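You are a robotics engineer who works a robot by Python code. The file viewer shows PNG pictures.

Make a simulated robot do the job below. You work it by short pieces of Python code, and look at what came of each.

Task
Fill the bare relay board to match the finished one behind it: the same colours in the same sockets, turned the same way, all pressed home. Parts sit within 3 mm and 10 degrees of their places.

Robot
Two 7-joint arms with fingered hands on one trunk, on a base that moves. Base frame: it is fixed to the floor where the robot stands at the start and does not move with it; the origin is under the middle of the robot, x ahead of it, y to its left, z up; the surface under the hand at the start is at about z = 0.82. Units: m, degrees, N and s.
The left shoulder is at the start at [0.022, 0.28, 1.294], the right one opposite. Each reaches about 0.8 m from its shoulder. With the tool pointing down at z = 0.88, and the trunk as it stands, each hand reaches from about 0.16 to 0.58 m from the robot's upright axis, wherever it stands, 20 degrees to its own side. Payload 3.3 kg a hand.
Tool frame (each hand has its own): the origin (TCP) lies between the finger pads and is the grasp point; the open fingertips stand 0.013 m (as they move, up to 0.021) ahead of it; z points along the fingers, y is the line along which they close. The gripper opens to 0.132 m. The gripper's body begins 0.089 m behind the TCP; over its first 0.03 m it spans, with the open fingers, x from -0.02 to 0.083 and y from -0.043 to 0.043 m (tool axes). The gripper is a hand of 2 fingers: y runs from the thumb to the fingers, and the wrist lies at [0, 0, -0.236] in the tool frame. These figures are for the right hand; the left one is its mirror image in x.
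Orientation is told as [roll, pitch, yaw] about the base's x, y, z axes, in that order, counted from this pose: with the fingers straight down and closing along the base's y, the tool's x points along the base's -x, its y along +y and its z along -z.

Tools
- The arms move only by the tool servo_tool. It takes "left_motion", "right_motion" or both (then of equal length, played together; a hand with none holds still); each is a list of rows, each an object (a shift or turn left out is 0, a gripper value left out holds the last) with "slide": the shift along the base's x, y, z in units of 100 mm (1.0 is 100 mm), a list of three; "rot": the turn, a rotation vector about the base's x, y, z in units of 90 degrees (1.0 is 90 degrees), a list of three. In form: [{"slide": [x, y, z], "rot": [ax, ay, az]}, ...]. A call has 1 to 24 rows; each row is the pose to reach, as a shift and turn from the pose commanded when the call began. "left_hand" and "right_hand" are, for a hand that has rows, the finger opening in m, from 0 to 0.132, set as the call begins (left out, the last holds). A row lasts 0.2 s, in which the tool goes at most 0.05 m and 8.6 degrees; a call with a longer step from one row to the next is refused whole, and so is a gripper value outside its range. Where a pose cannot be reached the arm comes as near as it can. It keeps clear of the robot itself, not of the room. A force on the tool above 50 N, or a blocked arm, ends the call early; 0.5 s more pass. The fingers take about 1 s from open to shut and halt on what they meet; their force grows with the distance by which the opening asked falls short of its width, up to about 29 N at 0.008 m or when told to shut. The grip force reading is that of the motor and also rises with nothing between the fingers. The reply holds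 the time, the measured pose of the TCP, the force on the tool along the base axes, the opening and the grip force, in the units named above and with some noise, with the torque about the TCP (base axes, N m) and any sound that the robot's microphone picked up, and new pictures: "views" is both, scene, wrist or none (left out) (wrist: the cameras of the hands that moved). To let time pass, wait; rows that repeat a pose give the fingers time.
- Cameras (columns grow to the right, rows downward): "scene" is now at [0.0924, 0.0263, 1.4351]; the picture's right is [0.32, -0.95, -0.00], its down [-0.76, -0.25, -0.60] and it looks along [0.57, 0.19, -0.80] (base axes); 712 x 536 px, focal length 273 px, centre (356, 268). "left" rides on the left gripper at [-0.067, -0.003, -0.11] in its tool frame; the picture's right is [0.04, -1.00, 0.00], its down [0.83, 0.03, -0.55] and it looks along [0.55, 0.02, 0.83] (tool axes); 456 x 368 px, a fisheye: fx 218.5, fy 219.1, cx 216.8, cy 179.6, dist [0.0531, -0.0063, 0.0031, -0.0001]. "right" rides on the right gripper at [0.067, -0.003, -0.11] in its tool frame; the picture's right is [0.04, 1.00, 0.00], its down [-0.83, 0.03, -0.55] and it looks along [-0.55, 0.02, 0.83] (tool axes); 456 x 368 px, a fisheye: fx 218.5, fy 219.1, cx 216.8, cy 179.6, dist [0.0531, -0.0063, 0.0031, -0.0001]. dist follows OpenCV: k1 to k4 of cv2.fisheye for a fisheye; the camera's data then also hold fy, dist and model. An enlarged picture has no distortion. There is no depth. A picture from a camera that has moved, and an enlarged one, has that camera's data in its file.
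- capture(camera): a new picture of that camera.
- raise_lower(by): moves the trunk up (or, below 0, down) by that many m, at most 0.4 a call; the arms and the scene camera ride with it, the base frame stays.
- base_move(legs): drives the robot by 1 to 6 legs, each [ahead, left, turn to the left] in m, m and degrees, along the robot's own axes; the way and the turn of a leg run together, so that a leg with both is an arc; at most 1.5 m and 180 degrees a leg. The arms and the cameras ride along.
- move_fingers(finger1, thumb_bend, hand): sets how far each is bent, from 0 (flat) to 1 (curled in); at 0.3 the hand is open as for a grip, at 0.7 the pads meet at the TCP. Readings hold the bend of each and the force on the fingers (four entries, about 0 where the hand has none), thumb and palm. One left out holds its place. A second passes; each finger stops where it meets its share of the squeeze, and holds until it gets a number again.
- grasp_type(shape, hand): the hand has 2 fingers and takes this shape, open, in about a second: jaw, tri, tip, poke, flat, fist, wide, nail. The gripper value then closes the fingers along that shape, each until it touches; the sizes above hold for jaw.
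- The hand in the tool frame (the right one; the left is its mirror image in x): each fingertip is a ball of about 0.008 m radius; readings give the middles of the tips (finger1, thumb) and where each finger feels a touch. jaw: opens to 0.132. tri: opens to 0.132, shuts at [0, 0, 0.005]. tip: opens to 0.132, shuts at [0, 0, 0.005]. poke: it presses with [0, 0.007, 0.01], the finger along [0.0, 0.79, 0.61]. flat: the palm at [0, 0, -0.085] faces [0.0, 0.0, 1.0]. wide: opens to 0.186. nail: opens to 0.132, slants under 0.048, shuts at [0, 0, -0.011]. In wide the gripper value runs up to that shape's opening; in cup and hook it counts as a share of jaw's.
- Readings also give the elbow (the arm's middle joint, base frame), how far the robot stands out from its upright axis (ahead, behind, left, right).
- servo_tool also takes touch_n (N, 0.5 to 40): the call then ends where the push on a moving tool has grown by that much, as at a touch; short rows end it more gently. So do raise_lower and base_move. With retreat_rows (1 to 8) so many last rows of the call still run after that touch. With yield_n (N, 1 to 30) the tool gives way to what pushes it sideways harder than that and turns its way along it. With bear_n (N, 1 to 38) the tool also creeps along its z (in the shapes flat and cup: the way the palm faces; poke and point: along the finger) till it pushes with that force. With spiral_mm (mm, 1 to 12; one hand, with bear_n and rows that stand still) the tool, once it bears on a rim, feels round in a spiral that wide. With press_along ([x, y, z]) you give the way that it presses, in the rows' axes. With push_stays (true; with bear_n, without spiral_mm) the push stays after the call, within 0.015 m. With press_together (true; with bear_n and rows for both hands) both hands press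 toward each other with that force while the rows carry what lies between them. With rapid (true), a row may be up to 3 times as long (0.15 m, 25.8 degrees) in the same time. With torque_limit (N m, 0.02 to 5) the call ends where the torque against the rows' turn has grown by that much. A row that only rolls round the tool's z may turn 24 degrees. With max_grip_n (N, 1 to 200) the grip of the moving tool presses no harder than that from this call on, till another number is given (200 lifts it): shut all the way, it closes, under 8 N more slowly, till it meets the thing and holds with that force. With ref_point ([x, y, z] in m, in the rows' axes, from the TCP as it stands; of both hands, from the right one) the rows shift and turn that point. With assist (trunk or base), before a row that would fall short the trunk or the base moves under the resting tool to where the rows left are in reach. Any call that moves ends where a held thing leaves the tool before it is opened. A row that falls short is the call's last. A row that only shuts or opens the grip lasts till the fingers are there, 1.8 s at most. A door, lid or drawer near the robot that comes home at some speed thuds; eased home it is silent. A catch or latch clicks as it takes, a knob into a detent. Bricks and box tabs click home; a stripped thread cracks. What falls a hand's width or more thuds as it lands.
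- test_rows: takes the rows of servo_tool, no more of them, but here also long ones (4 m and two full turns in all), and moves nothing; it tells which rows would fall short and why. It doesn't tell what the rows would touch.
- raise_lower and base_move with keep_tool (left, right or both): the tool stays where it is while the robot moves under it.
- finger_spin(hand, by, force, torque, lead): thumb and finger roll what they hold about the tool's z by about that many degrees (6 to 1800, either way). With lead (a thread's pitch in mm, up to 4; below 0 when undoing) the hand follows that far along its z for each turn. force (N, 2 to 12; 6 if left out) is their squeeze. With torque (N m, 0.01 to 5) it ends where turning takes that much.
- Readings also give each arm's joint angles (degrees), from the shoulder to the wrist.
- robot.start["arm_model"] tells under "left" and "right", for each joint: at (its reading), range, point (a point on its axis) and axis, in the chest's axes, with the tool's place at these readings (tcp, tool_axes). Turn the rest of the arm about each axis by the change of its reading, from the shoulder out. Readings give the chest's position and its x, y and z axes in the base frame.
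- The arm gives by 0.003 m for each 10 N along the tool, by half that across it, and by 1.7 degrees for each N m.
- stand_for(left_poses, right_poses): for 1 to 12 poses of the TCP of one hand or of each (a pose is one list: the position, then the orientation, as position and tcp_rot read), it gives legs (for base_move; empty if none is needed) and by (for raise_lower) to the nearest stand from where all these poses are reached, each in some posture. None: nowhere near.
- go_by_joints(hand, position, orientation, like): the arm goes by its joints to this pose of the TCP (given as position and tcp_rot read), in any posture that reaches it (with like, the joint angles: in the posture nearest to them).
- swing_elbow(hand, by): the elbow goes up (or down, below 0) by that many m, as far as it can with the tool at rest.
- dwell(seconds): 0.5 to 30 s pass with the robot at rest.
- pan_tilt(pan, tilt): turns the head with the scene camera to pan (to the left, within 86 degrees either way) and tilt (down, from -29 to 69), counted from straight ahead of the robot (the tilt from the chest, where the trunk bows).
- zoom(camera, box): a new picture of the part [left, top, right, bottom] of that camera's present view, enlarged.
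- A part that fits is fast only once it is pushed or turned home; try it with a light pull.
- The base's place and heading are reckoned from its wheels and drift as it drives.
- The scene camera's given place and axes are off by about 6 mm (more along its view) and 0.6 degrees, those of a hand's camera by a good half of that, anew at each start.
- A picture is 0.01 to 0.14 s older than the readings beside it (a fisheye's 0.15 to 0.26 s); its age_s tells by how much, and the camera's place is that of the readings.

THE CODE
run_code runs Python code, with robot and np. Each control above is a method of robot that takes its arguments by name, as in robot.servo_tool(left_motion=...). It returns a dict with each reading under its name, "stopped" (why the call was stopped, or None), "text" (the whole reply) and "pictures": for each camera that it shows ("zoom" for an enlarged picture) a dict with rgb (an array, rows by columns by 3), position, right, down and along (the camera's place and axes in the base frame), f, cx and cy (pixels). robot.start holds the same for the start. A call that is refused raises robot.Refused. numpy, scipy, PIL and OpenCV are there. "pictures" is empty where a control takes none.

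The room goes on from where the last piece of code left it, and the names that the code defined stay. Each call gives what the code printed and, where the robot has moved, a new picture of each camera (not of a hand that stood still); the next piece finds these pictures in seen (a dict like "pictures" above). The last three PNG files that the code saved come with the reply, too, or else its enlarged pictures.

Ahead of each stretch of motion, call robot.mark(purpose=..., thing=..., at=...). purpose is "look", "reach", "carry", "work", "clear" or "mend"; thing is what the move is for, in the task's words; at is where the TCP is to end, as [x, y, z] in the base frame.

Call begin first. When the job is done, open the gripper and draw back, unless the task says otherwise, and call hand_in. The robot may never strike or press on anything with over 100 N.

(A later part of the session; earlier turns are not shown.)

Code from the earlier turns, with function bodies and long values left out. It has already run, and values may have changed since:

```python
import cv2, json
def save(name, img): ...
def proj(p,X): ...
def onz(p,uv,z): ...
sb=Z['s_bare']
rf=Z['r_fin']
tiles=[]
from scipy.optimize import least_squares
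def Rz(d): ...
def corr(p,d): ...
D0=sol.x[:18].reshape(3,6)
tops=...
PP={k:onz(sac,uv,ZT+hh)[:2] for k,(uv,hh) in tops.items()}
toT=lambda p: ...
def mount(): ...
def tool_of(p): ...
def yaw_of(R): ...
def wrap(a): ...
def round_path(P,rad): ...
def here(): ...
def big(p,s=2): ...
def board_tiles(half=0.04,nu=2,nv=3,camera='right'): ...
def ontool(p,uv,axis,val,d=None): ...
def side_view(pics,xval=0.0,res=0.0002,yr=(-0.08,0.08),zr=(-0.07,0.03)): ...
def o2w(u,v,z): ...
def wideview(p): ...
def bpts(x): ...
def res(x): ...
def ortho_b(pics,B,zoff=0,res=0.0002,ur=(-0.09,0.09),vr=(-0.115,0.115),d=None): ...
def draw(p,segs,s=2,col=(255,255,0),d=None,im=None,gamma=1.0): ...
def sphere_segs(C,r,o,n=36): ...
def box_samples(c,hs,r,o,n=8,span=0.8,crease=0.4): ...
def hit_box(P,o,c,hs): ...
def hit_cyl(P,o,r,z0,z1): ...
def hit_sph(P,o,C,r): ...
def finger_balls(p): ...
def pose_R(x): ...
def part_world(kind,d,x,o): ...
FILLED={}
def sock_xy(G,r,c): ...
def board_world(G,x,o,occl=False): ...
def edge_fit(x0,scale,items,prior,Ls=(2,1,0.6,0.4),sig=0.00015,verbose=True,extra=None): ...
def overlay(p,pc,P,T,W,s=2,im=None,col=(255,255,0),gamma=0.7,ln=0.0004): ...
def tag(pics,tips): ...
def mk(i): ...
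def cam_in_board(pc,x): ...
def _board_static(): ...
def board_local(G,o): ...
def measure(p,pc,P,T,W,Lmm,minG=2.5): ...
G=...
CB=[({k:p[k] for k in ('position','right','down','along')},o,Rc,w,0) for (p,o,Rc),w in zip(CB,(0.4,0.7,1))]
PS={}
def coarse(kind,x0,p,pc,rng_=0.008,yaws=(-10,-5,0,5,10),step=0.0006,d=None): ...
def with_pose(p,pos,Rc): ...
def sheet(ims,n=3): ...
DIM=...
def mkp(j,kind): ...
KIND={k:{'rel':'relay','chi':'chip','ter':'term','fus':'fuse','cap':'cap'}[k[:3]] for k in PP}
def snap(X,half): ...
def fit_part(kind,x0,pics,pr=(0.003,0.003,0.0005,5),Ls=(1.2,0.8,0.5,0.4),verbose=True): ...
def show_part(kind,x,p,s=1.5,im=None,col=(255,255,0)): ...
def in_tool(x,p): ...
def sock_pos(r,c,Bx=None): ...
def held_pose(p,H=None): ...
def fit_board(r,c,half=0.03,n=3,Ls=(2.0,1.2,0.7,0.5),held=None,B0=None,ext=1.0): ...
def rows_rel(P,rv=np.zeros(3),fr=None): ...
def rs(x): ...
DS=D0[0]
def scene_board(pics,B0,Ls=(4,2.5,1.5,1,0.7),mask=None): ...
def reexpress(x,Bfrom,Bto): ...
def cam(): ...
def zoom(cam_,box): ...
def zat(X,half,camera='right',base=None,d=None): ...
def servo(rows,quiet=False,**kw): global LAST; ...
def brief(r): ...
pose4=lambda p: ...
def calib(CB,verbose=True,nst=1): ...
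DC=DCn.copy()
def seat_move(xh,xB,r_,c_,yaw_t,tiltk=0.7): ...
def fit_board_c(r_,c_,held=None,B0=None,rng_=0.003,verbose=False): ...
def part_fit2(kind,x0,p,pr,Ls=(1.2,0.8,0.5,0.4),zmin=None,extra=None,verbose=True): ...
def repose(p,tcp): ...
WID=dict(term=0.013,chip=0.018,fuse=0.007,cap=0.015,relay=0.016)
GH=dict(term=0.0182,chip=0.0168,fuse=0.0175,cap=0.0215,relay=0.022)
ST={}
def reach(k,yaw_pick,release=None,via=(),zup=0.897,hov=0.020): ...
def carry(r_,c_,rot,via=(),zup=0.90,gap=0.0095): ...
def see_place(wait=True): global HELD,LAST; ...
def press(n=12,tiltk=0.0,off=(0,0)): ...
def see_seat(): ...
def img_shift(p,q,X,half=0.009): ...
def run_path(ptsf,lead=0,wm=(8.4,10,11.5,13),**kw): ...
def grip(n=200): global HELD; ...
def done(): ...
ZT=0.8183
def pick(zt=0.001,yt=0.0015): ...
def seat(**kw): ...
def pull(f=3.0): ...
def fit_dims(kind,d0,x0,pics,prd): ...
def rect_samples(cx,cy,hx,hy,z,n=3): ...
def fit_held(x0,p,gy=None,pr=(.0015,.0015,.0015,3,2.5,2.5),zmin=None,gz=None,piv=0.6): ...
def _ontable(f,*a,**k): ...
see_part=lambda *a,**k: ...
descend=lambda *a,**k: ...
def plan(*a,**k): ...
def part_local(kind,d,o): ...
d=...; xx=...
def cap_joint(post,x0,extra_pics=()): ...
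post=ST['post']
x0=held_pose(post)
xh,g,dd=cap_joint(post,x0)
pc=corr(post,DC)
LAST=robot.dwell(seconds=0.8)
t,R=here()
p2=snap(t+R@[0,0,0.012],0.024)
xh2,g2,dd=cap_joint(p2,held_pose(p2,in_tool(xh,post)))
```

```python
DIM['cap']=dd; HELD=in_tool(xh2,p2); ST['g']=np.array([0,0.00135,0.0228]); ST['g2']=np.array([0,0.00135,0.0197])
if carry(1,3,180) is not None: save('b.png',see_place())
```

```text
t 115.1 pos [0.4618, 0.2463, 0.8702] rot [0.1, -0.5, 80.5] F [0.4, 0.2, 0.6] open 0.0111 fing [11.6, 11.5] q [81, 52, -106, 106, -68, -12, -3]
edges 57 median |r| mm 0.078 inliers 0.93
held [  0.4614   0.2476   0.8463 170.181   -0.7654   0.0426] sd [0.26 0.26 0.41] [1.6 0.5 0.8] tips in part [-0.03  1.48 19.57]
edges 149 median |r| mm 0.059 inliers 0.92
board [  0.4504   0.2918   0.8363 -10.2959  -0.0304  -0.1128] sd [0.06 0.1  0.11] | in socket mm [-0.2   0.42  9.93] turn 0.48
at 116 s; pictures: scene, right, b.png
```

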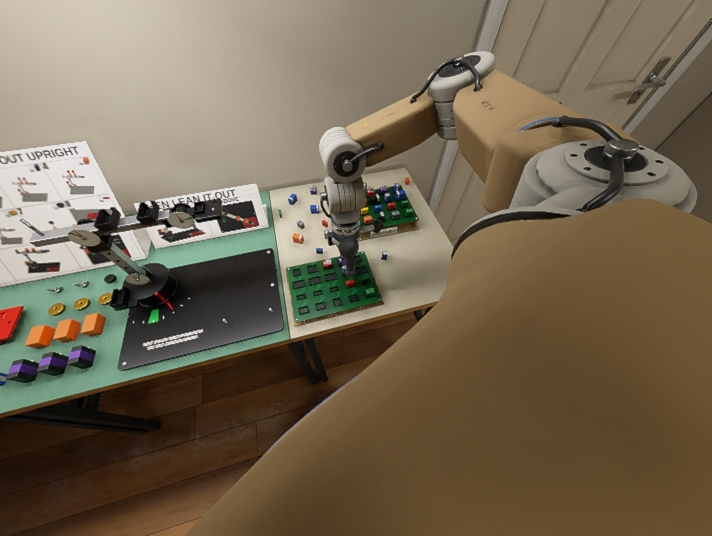

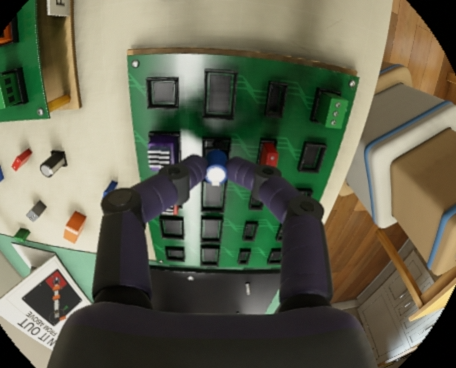

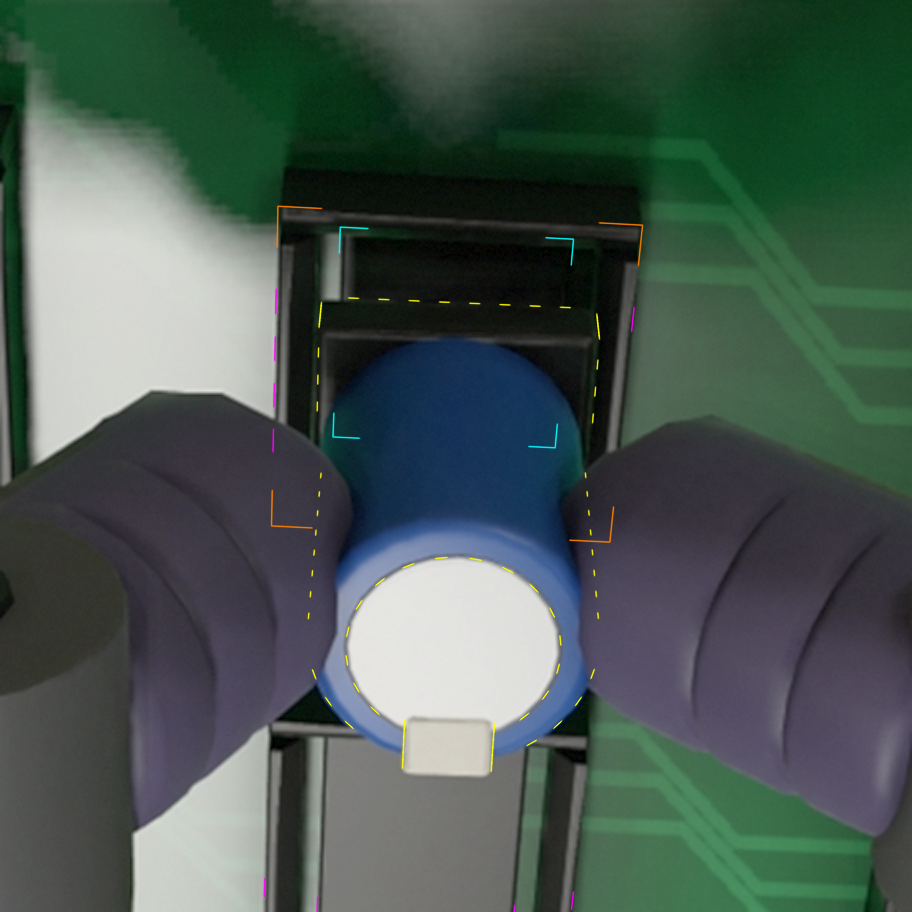

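```python
def seat(pf=2.0,**kw):
    r=press(**kw); ok='snap' in r['text'] and 'pop' not in r['text']
    ff=r['right_finger forces']; rim=abs(ff[0]-ff[4])>4.5
    if ok and not rim: r=pull(pf); ok='pop' not in r['text']
    save('c.png',see_seat()); print('seated',ok,'rim',rim)
    if ok: done()
    return ok
seat(n=11)
```

```text
move mm [ 0.11 -0.44 -9.93] turn [-0.    0.   -0.48]
t 118.2 pos [0.4595, 0.2443, 0.8593] rot [0.2, -0.5, 79.9] F [0.9, -2.0, 3.0] open 0.0124 fing [27.4, 27.8] q [79, 52, -106, 105, -66, -12, -4]
   > heard: snap
   > stopped in row 11 (right hand): the force on the tool changed by as much as was asked; the commanded pose now lies on the row's line, as far along as the tool got
t 118.9 pos [0.4594, 0.2443, 0.8598] rot [0.3, -0.5, 79.9] F [1.3, -2.4, -3.7] open 0.012 fing [26.0, 27.5] q [79, 52, -106, 105, -67, -12, -3]
edges 153 median |r| mm 0.067 inliers 0.90
by the grip, in socket mm [ 0.17 -0.81  0.24] tips [[0.0006, 0.0118, 0.0034], [0.0006, -0.012, 0.0023]]
seated True rim False
at 119 s; pictures: scene, right, c.png
```

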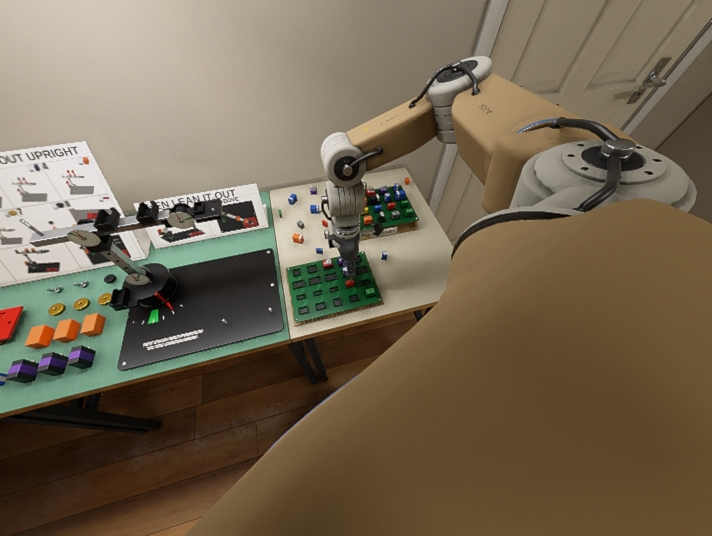

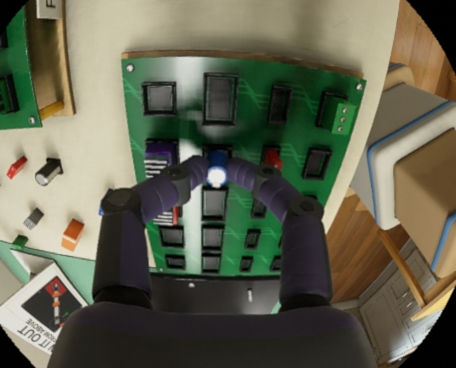

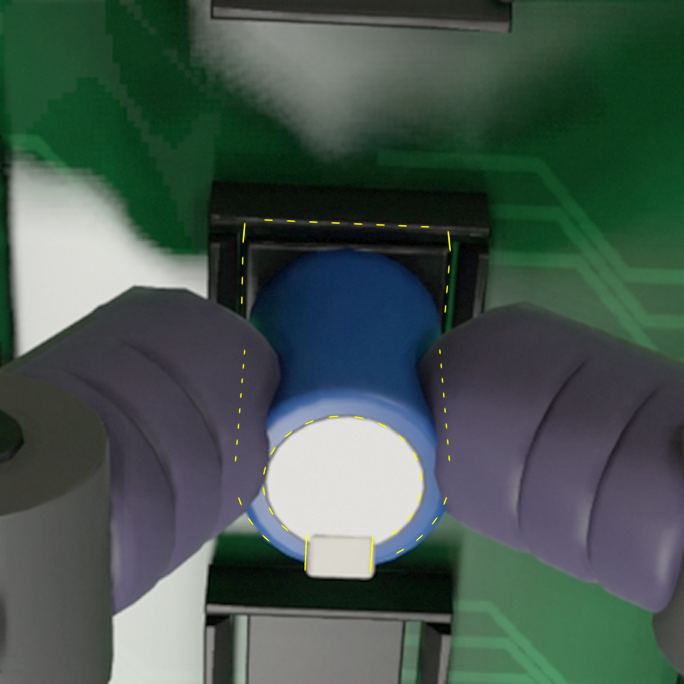

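```python
def pick(zt=0.001,yt=0.0015,dy=0.0):
    ims=[descend(dy)]; g=ST['g']; ok=abs(g[2]-GH[ST['kind']])<zt and abs(g[1]-dy)<yt and abs(g[0])<0.002
    if ok: ims.append(grip()); ok=WID[ST['kind']]-0.007<LAST['right_opening']<WID[ST['kind']]+0.001 and LAST['right_finger forces'][0]>8
    save('a.png',sheet(ims,2)); print('pick ok',ok); return ok
r=reach('capB1',PS['capB1'][3]+90,release=0.0195)
if r is not None:
    save('b.png',see_part())
    pick(yt=0.0007,dy=0.0002)
```

```text
t 122.0 pos [0.4766, 0.1226, 0.8794] rot [0.1, 0.0, 47.9] F [-0.3, 0.1, -0.1] open 0.0187 fing [0.0, 0.0] q [79, 72, -103, 105, -67, -9, 7]
edges 98 median |r| mm 0.081 inliers 0.96
part [  0.4741   0.1224   0.8185 -42.2973] sd [0.23 0.28 0.68] 1.13 moved [-1.3 -0.4 -0.1]
t 123.2 pos [0.4753, 0.1222, 0.8468] rot [0.0, 0.0, 48.0] F [0.1, 0.7, 0.7] open 0.0228 fing [0.0, 0.1] q [74, 70, -104, 101, -61, -10, 5]
edges 98 median |r| mm 0.047 inliers 0.97
tips in part mm [ 0.44  0.16 22.61] yaw off 0.02 table 0.8186
t 124.5 pos [0.4752, 0.1224, 0.8468] rot [0.0, 0.0, 48.0] F [0.2, -0.2, 0.4] open 0.0105 fing [25.0, 25.0] q [74, 70, -104, 101, -61, -10, 5]
edges 64 median |r| mm 0.087 inliers 1.00
held [  0.4745   0.1233   0.82   -41.5177  -0.3675  -0.632 ] sd [0.23 0.24 0.46] [1.5 0.5 0.5] tips in part [-0.21  0.26 21.96]
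pick ok True
at 125 s; pictures: scene, right, b.png, a.png
```

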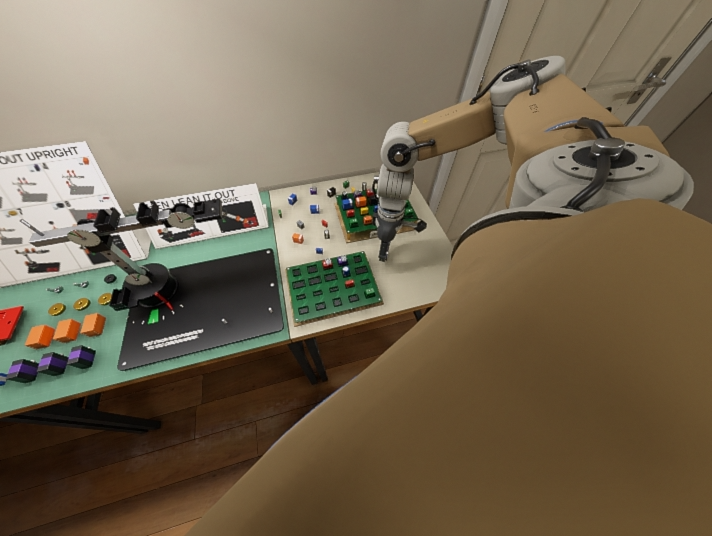

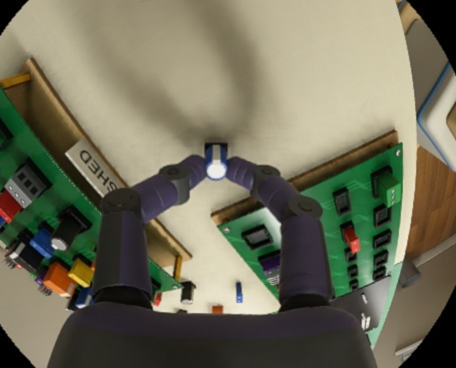

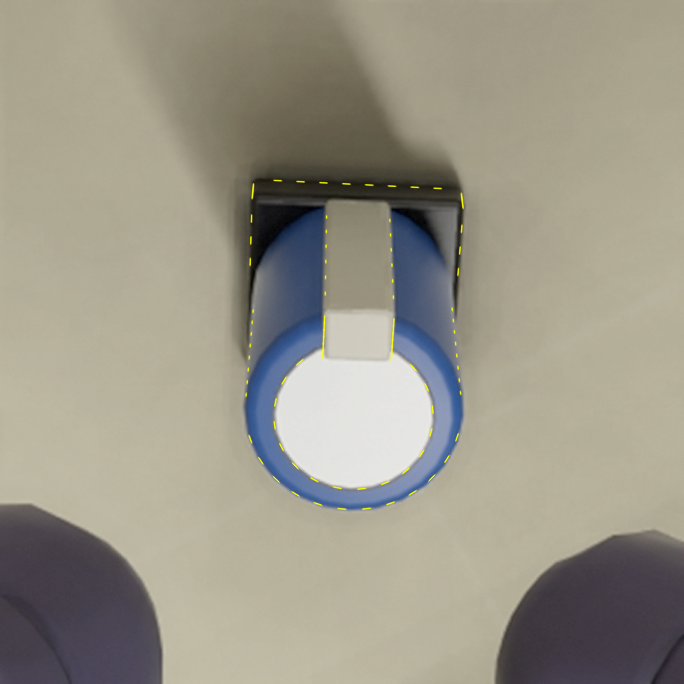

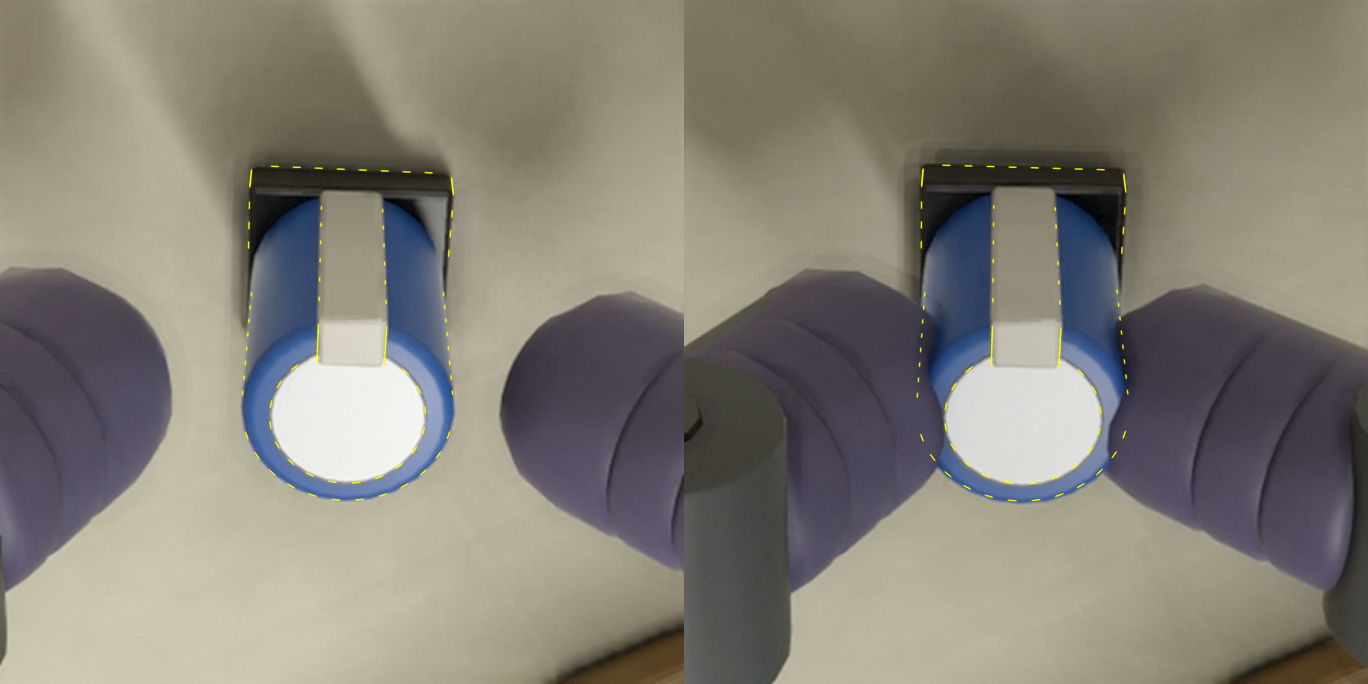

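```python
def cap_grip_fit():
    global HELD
    post=ST['post']; t,R=tool_of(post); x0=held_pose(post); o=corr(post,DC)['position']; v=(o-x0[:3])/np.linalg.norm(o-x0[:3]); res_=[]
    for s in (0.0,0.002):
        x=x0.copy(); x[:3]+=v*s; res_.append(cap_joint(post,x))
    xh,g,dd=res_[-1]; HELD=in_tool(xh,post); ST['g']=np.array([0,g[1],ST['g'][2]]); ST['g2']=g; print(LAST.get('right_touch'))
cap_grip_fit()
if carry(0,4,-58) is not None: save('b.png',see_place())
```

```text
edges 165 median |r| mm 0.021 inliers 0.99
held [  0.474    0.1228   0.8214 -41.1176  -0.4059  -0.6273] sd [0.28 0.34 0.98] [0.8  0.74 0.27] tips in part [-0.21  1.   20.57] dims [15.72 15.38 25.14  7.45  4.08  4.71  4.    7.63  5.35]
edges 165 median |r| mm 0.020 inliers 1.00
held [  0.474    0.1227   0.8216 -41.1631  -0.263   -0.6279] sd [0.28 0.34 0.97] [0.8  0.72 0.27] tips in part [-0.22  1.16 20.31] dims [15.71 15.38 25.14  7.45  4.08  4.7   4.    7.63  5.35]
[[0.0011, 0.0084, 0.0053], [0.0005, -0.0068, 0.0034]]
t 127.7 pos [0.493, 0.1982, 0.8708] rot [-0.3, 0.0, -11.3] F [0.5, 0.3, 0.3] open 0.0099 fing [12.7, 12.6] q [78, 58, -100, 99, -70, -9, 75]
edges 71 median |r| mm 0.063 inliers 0.86
held [   0.4913    0.1983    0.8458 -100.2316   -0.2717   -1.2105] sd [0.23 0.21 0.39] [1.3 0.4 0.5] tips in part [-0.3   1.42 20.71]
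edges 168 median |r| mm 0.061 inliers 0.90
board [  0.4505   0.2906   0.8366 -10.0882  -0.1077  -0.0152] sd [0.05 0.07 0.12] | in socket mm [-0.66  0.33  8.97] turn -0.14
at 128 s; pictures: scene, right, b.png
```

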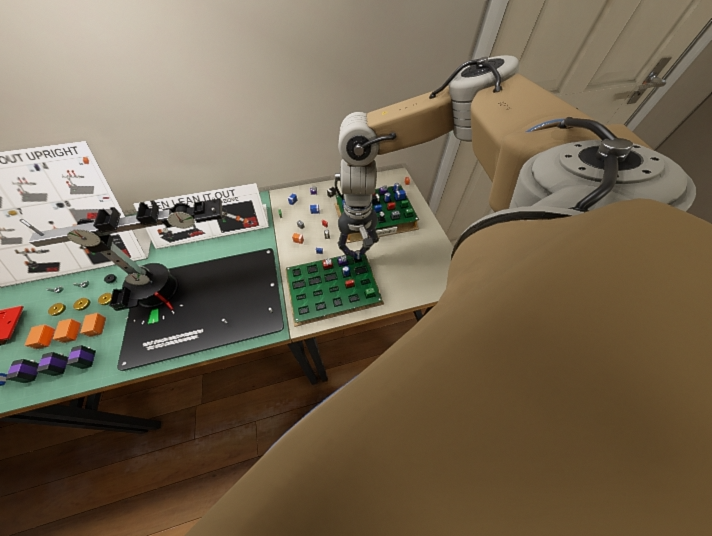

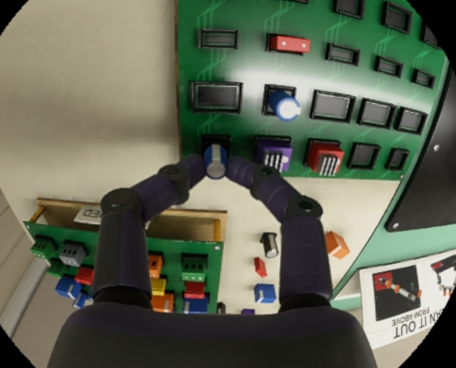

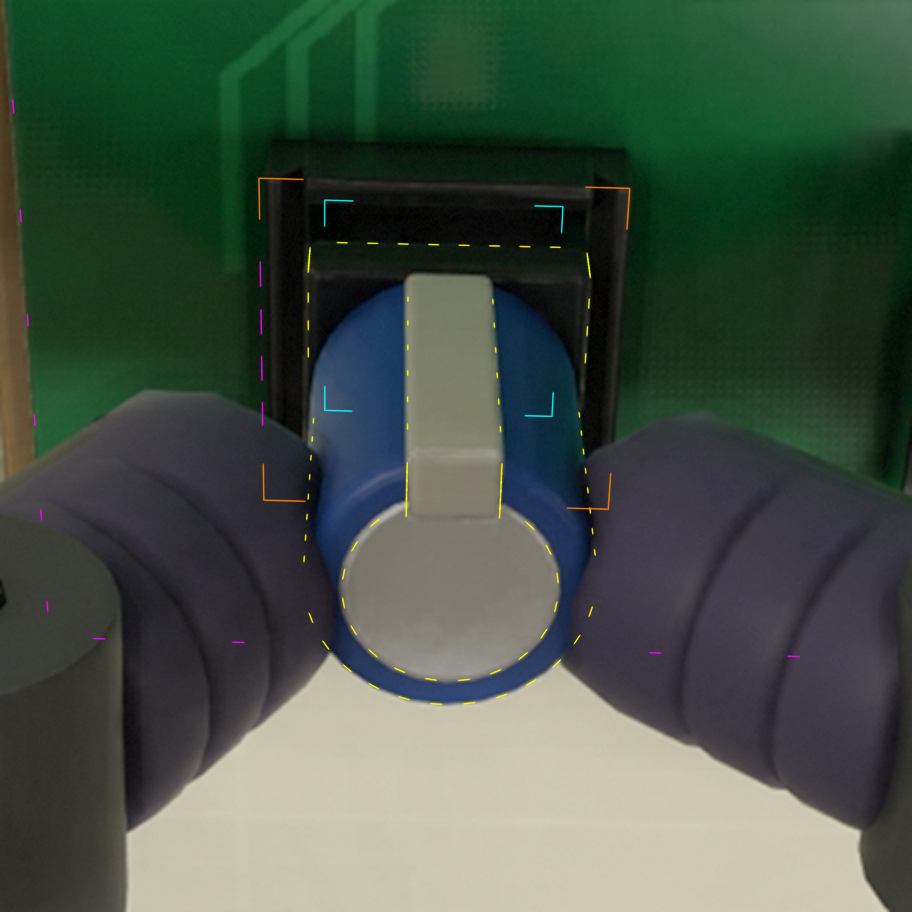

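```python
seat(n=11,pf=1.2)
```

```text
move mm [ 0.59 -0.44 -8.97] turn [ 0.   -0.    0.14]
t 130.8 pos [0.4924, 0.1986, 0.8607] rot [-0.3, 0.0, -11.2] F [-0.9, -0.2, 2.7] open 0.0107 fing [26.0, 26.4] q [76, 58, -100, 98, -68, -10, 74]
   > heard: snap
   > stopped in row 10 (right hand): the force on the tool changed by as much as was asked; the commanded pose now lies on the row's line, as far along as the tool got
t 131.7 pos [0.4934, 0.1989, 0.862] rot [-0.2, -0.1, -11.2] F [-2.3, 1.3, 0.0] open 0.01 fing [12.3, 11.4] q [76, 58, -100, 98, -68, -10, 74]
edges 166 median |r| mm 0.078 inliers 0.88
by the grip, in socket mm [ 0.09  0.04 -0.14] tips [[0.0002, 0.0121, 0.0046], [-0.0001, -0.0125, 0.0043]]
seated True rim False
at 132 s; pictures: scene, right, c.png
```

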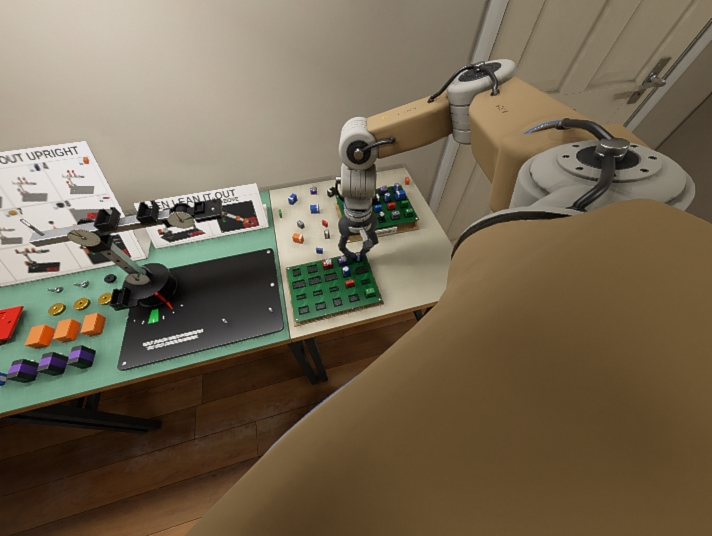

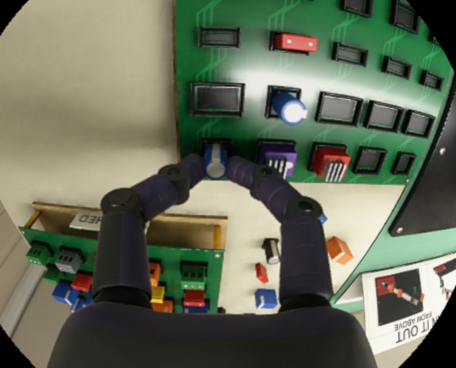

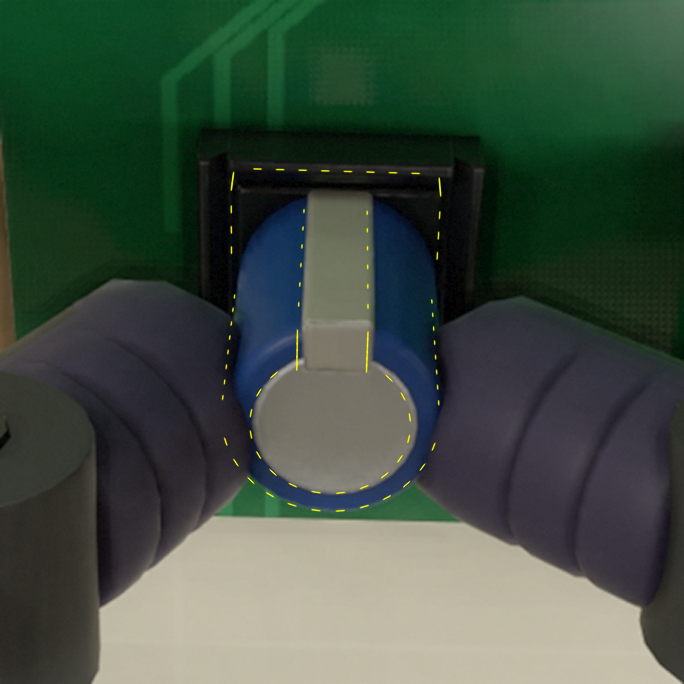

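```python
DC2,B2=calib(CB,verbose=False); print(DC2[:3]*1000,np.degrees(DC2[3:]),B2)
rest=[k for k in PP if k not in FILLED.values()]
bs=robot.capture(camera='scene')['pictures']['scene']
SZ={k:zat([*PP[k],ZT+0.012],0.03,'scene',bs) for k in rest}
def around(p,pc,X,half=70,s=2.4):
    u=proj(pc,X); M=np.array([[s,0,half*s-u[0]*s],[0,s,half*s-u[1]*s]]); return cv2.warpAffine(p['rgb'],M,(int(2*half*s),int(2*half*s)),flags=cv2.INTER_CUBIC)
ims=[]
for k in rest:
    im=around(SZ[k],corr(SZ[k],DS),[*PP[k],ZT+0.012],65,2.6); im=(255*(im/255.)**0.7).astype(np.uint8); cv2.putText(im,k,(4,16),0,0.6,(255,255,0),2); ims.append(im)
save('a.png',sheet(ims,5))
ims=[]
for k in rest:
    p=[t_ for t_ in tiles if ((proj(corr(t_,D0[0]),[*PP[k],0.838])>45)&(proj(corr(t_,D0[0]),[*PP[k],0.838])<[667,491])).all()] or tiles
    p=min(p,key=lambda t_:np.abs(proj(corr(t_,D0[0]),[*PP[k],0.838])-[356,268]).max())
    im=around(p,corr(p,D0[0]),[*PP[k],0.838],65,2.6); im=(255*(im/255.)**0.7).astype(np.uint8); cv2.putText(im,k,(4,16),0,0.6,(255,255,0),2); ims.append(im)
save('b.png',sheet(ims,5))
```

```text
[ 0.2957 -0.2705 -6.2849] [ 0.1786  0.0828 -0.3031] [  0.4498   0.2914   0.8371 -10.1226]
at 132 s; pictures: a.png, b.png
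```

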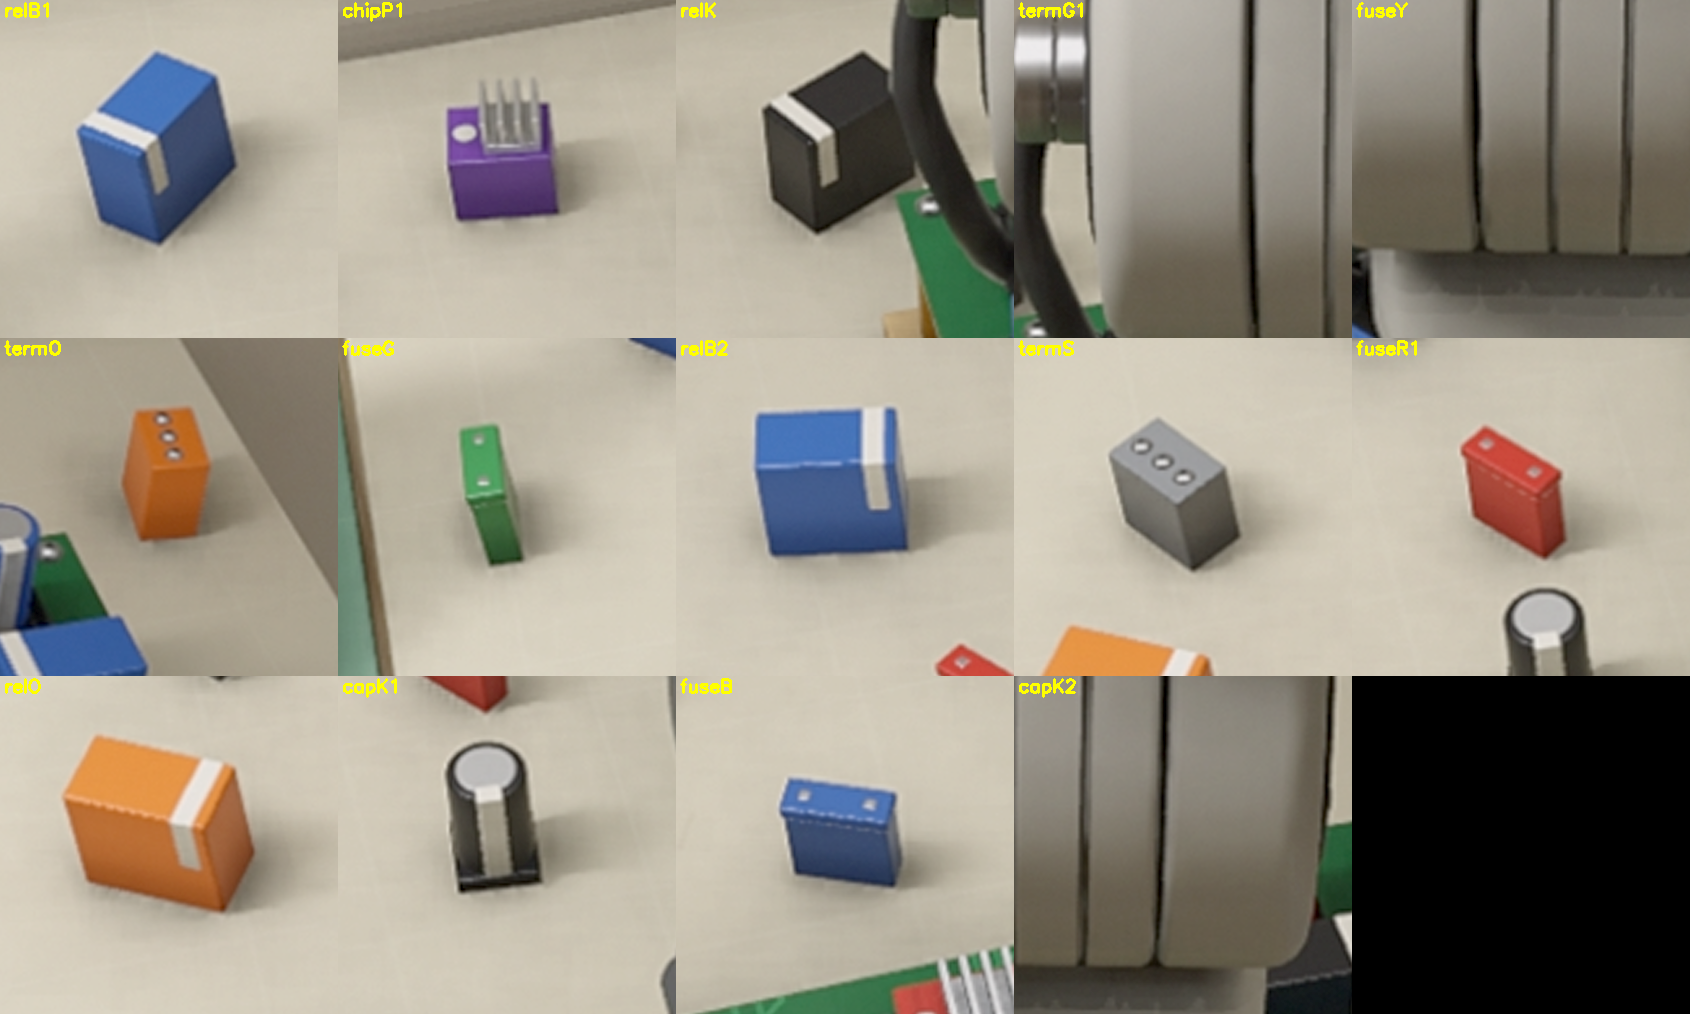

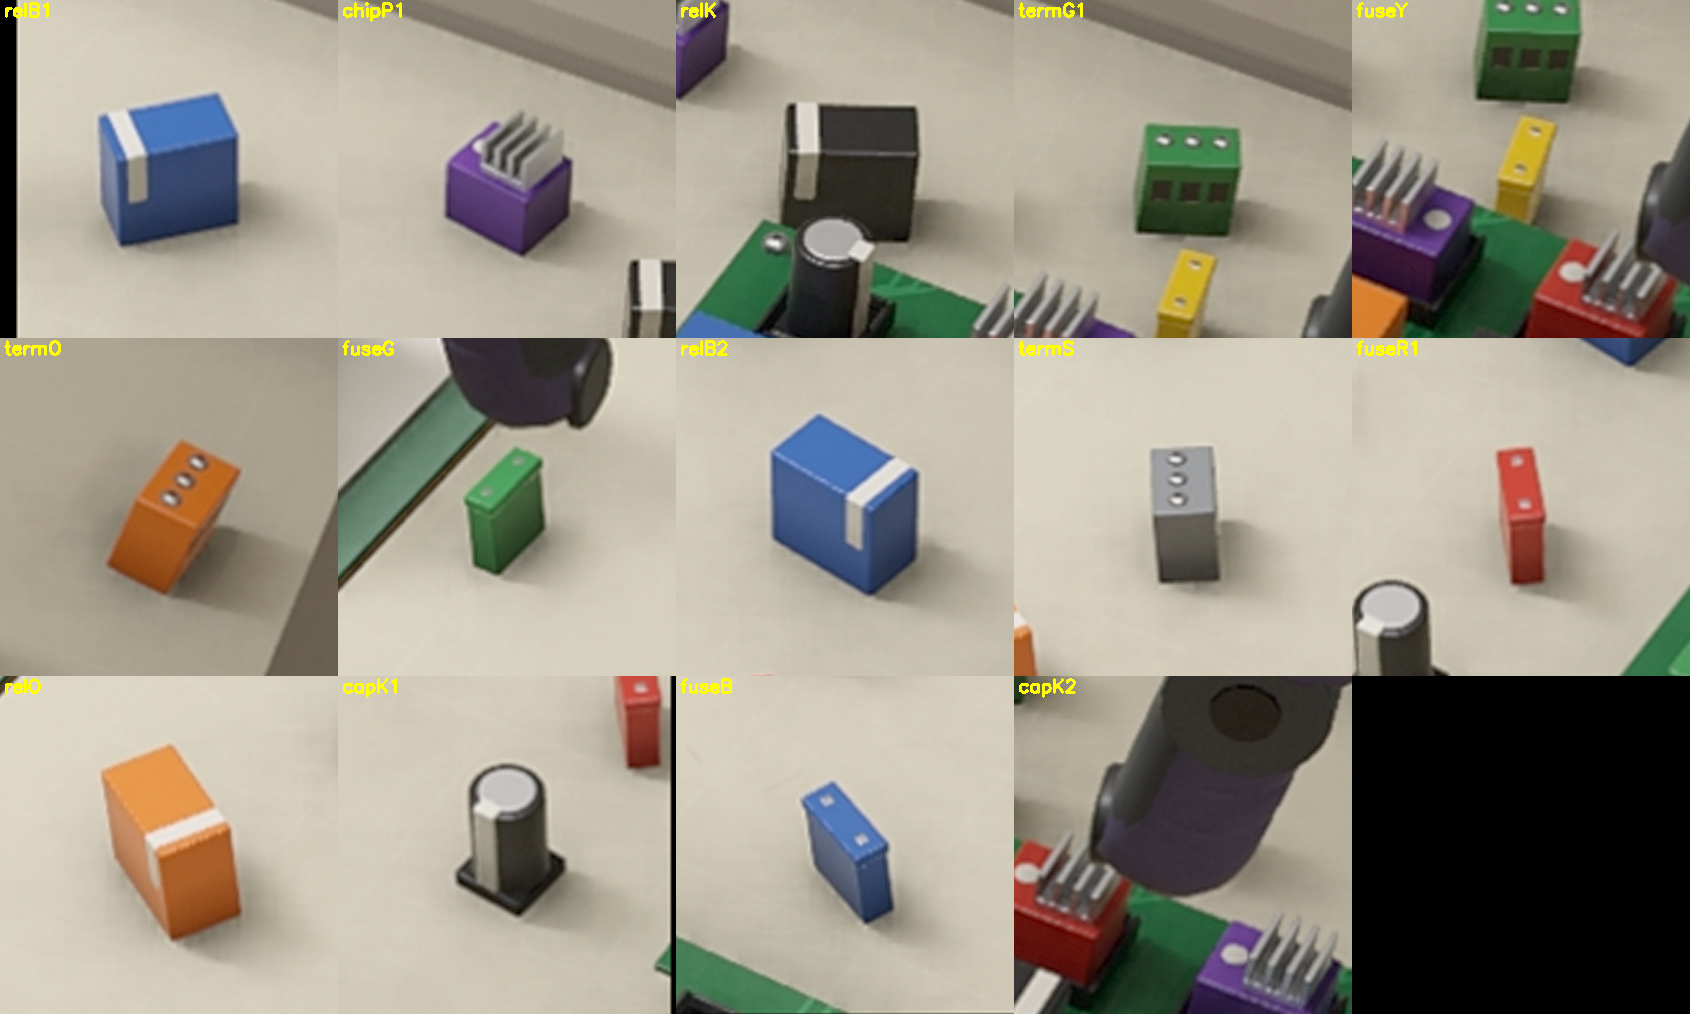

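```python
DC=0.5*(DC+DC2); B=np.array([0.4500,0.2916,0.8366,-10.15]); ZT=0.8187
FILL0=dict(FILLED); FILLED.clear()
sbc=corr(sb,D0[0]); P4=dict(b0=(266,61),b1=(626,224),b2=(447,482),b3=(62,281))
s=least_squares(lambda x:np.concatenate([proj(sbc,bpts(np.r_[x,0.0767*.98,0.1053*.98,0,0])[k_])-np.array(uv)-0.5 for k_,uv in P4.items()]),[0.45,0.29,0.84,-10])
xS0,sd,M=edge_fit(np.r_[s.x,0,0],[.001]*3+[.3]*3,[([sb],lambda x,p:sbc,lambda x,o,occl:board_world(G,x,o,occl))],[.003,.003,.003,.6,.6,.6],Ls=(1.3,1,0.8)); print(xS0,sd)
FILLED.update(FILL0)
def via_board(pc,xb,Bw):
    o,Rc=cam_in_board(pc,xb); Rw=Rz(Bw[3]); return with_pose(pc,np.asarray(Bw[:3])+Rw@o,Rw@Rc)
guess=dict(relB1=219,chipP1=-25,relK=198,termG1=15,fuseY=95,termO=80,fuseG=82,relB2=-22,termS=118,fuseR1=120,relO=-40,capK1=258,fuseB=147,capK2=240)
_part_local2=part_local
def part_local(kind,d,o):
    P,T,W=_part_local2(kind,d,o)
    if kind=='relay' and len(d)>3:
        for y in (d[3],d[4]):
            f=np.linspace(-0.35,0.35,6)*d[0]; P=np.vstack([P,np.c_[f,np.full(6,-y),np.full(6,d[2]+0.0001)]]); T=np.vstack([T,np.tile([1.,0,0],(6,1))]); W=np.r_[W,np.full(6,0.8)]
    return P,T,W
DIM['relay']=[0.016,0.028,0.0255,0.008,0.012]
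ims=[]
for k in rest:
    kind=KIND[k]
    if k=='capK2':
        p=rf; pc=corr(rf,DC); x0=np.r_[onz(pc,(139,352),ZT+0.025)[:2],ZT,guess[k]]; yw=range(-60,61,10)
    else:
        p=min(tiles,key=lambda t_:np.abs(proj(corr(t_,D0[0]),[*PP[k],0.838])-[356,268]).max()); pc=via_board(corr(p,D0[0]),xS0,B)
        hh=DIM[kind][2]; x0=np.r_[onz(pc,proj(corr(p,D0[0]),[*PP[k],0.827+tops[k][1]]),ZT+hh)[:2],ZT,guess[k]]; yw=range(-15,16,5)
    x0=coarse(kind,x0,p,pc,0.006,yw,0.0007)
    x,sd,M=edge_fit(x0,[.001,.001,.001,2],[([p],lambda x,p:pc,lambda x,o,occl:part_world(kind,DIM[kind],x,o))],[.003,.003,.0001,8],Ls=(1.5,1.2,1),verbose=False)
    PS[k]=x; print(k,x,toT(x[:2]).round(3))
    im=overlay(p,pc,*part_world(kind,DIM[kind],x,pc['position']),s=2.6,ln=0.0005); u=(proj(pc,x[:3]+[0,0,0.012])*2.6).astype(int); im=np.pad(im,((170,170),(170,170),(0,0)))[u[1]:u[1]+340,u[0]:u[0]+340].copy(); cv2.putText(im,k,(4,16),0,0.6,(255,255,0),2); ims.append(im)
save('a.png',sheet(ims,5))
```

```text
edges 292 median |r| mm 0.078 inliers 0.94
[  0.4582   0.2928   0.8302 -10.8813   0.2674  -0.5082] [0.0003 0.0002 0.0005 0.0423 0.0724 0.0775]
relB1 [  0.8039   0.2849   0.8187 212.5582] [0.459 0.424]
chipP1 [  0.8184   0.2074   0.8187 -19.5779] [0.488 0.35 ]
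relK [  0.7809   0.1557   0.8187 193.8422] [0.46  0.293]
termG1 [ 0.7996  0.0944  0.8187 12.9127] [0.49  0.236]
fuseY [ 0.7583  0.086   0.8187 88.3109] [0.451 0.22 ]
termO [ 0.7268 -0.1057  0.8187 71.6942] [0.455 0.026]
fuseG [ 0.7602  0.3402  0.8187 78.062 ] [0.406 0.47 ]
relB2 [  0.7305   0.2357   0.8187 -26.0417] [0.396 0.362]
termS [  0.6889   0.2977   0.8187 112.8666] [0.344 0.415]
fuseR1 [  0.6614   0.2298   0.8187 116.3814] [0.329 0.343]
relO [  0.6374   0.3233   0.8187 -42.6876] [0.289 0.431]
capK1 [  0.617    0.2406   0.8187 255.4136] [0.284 0.346]
fuseB [  0.5698   0.2828   0.8187 144.7736] [0.229 0.379]
capK2 [  0.7622   0.0387   0.8187 251.8741] [0.463 0.174]
at 132 s; pictures: a.png
```

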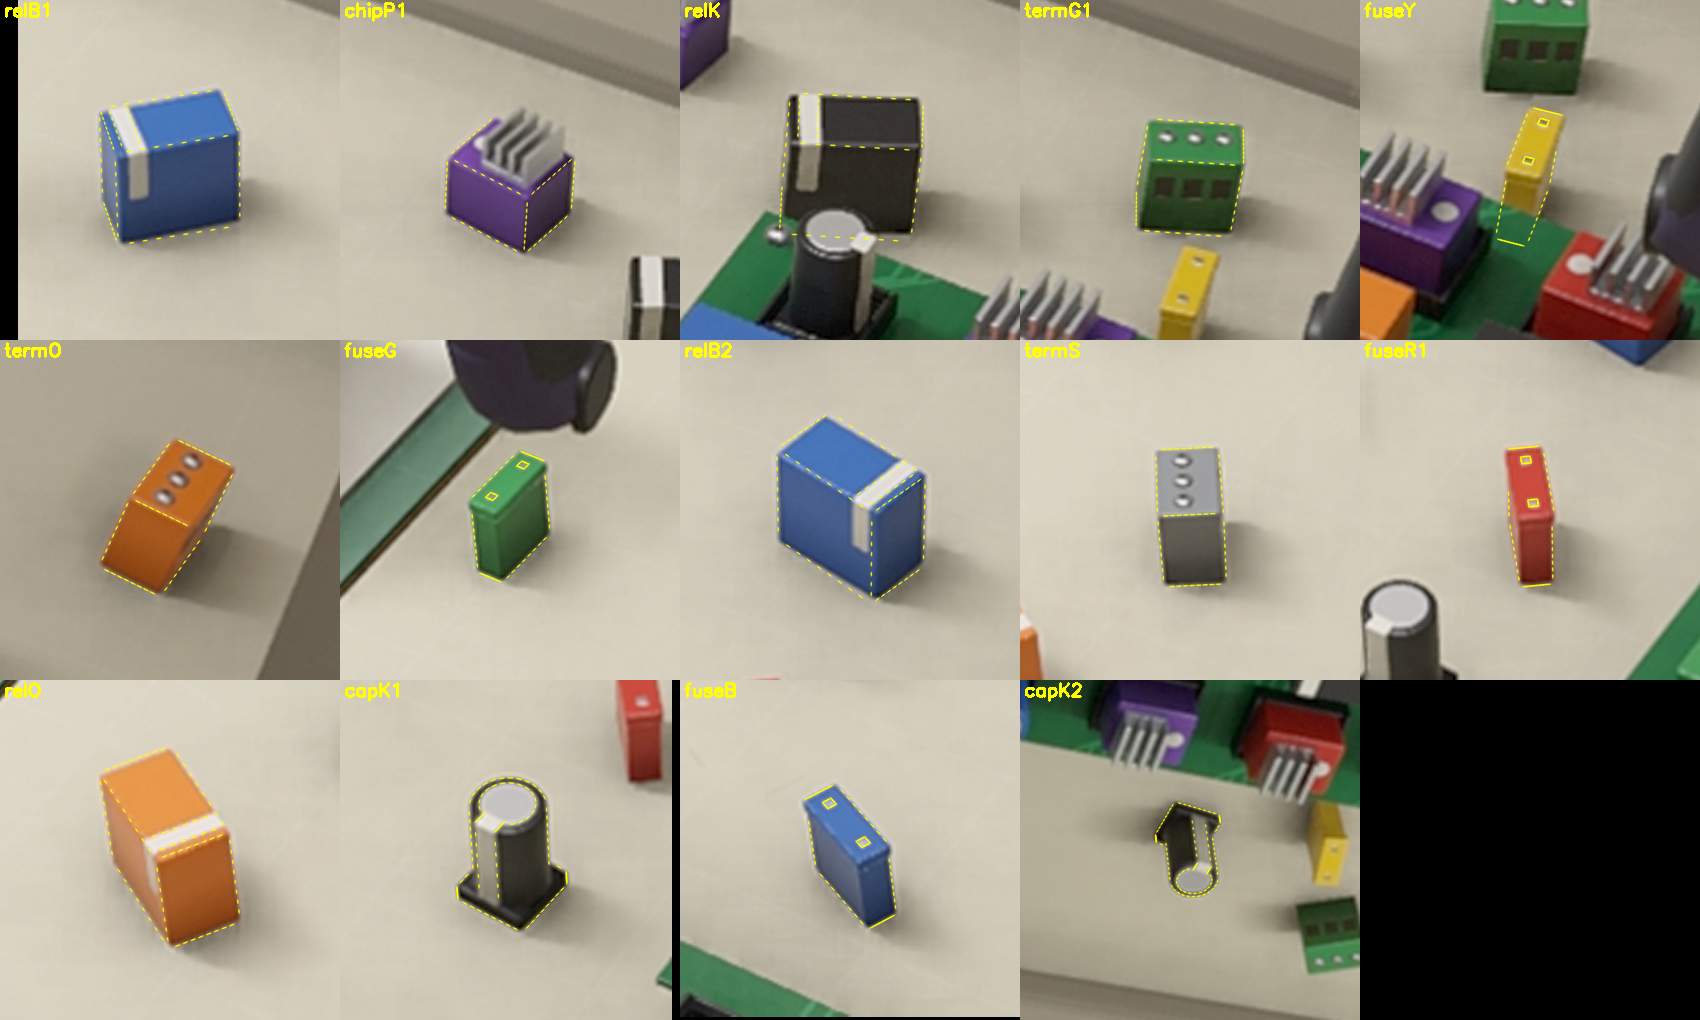

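```python
z1=zoom('right',[320,235,440,345]); z2=zoom('scene',[215,160,333,249]); z3=zoom('right',[130,200,250,318]); z4=zoom('right',[15,180,110,300])
save('a.png',sheet([big(z1,2),big(z3,2)],2)); save('b.png',big(z2,2)); save('c.png',big(z4,2))
```

```text
at 132 s; pictures: a.png, b.png, c.png
```

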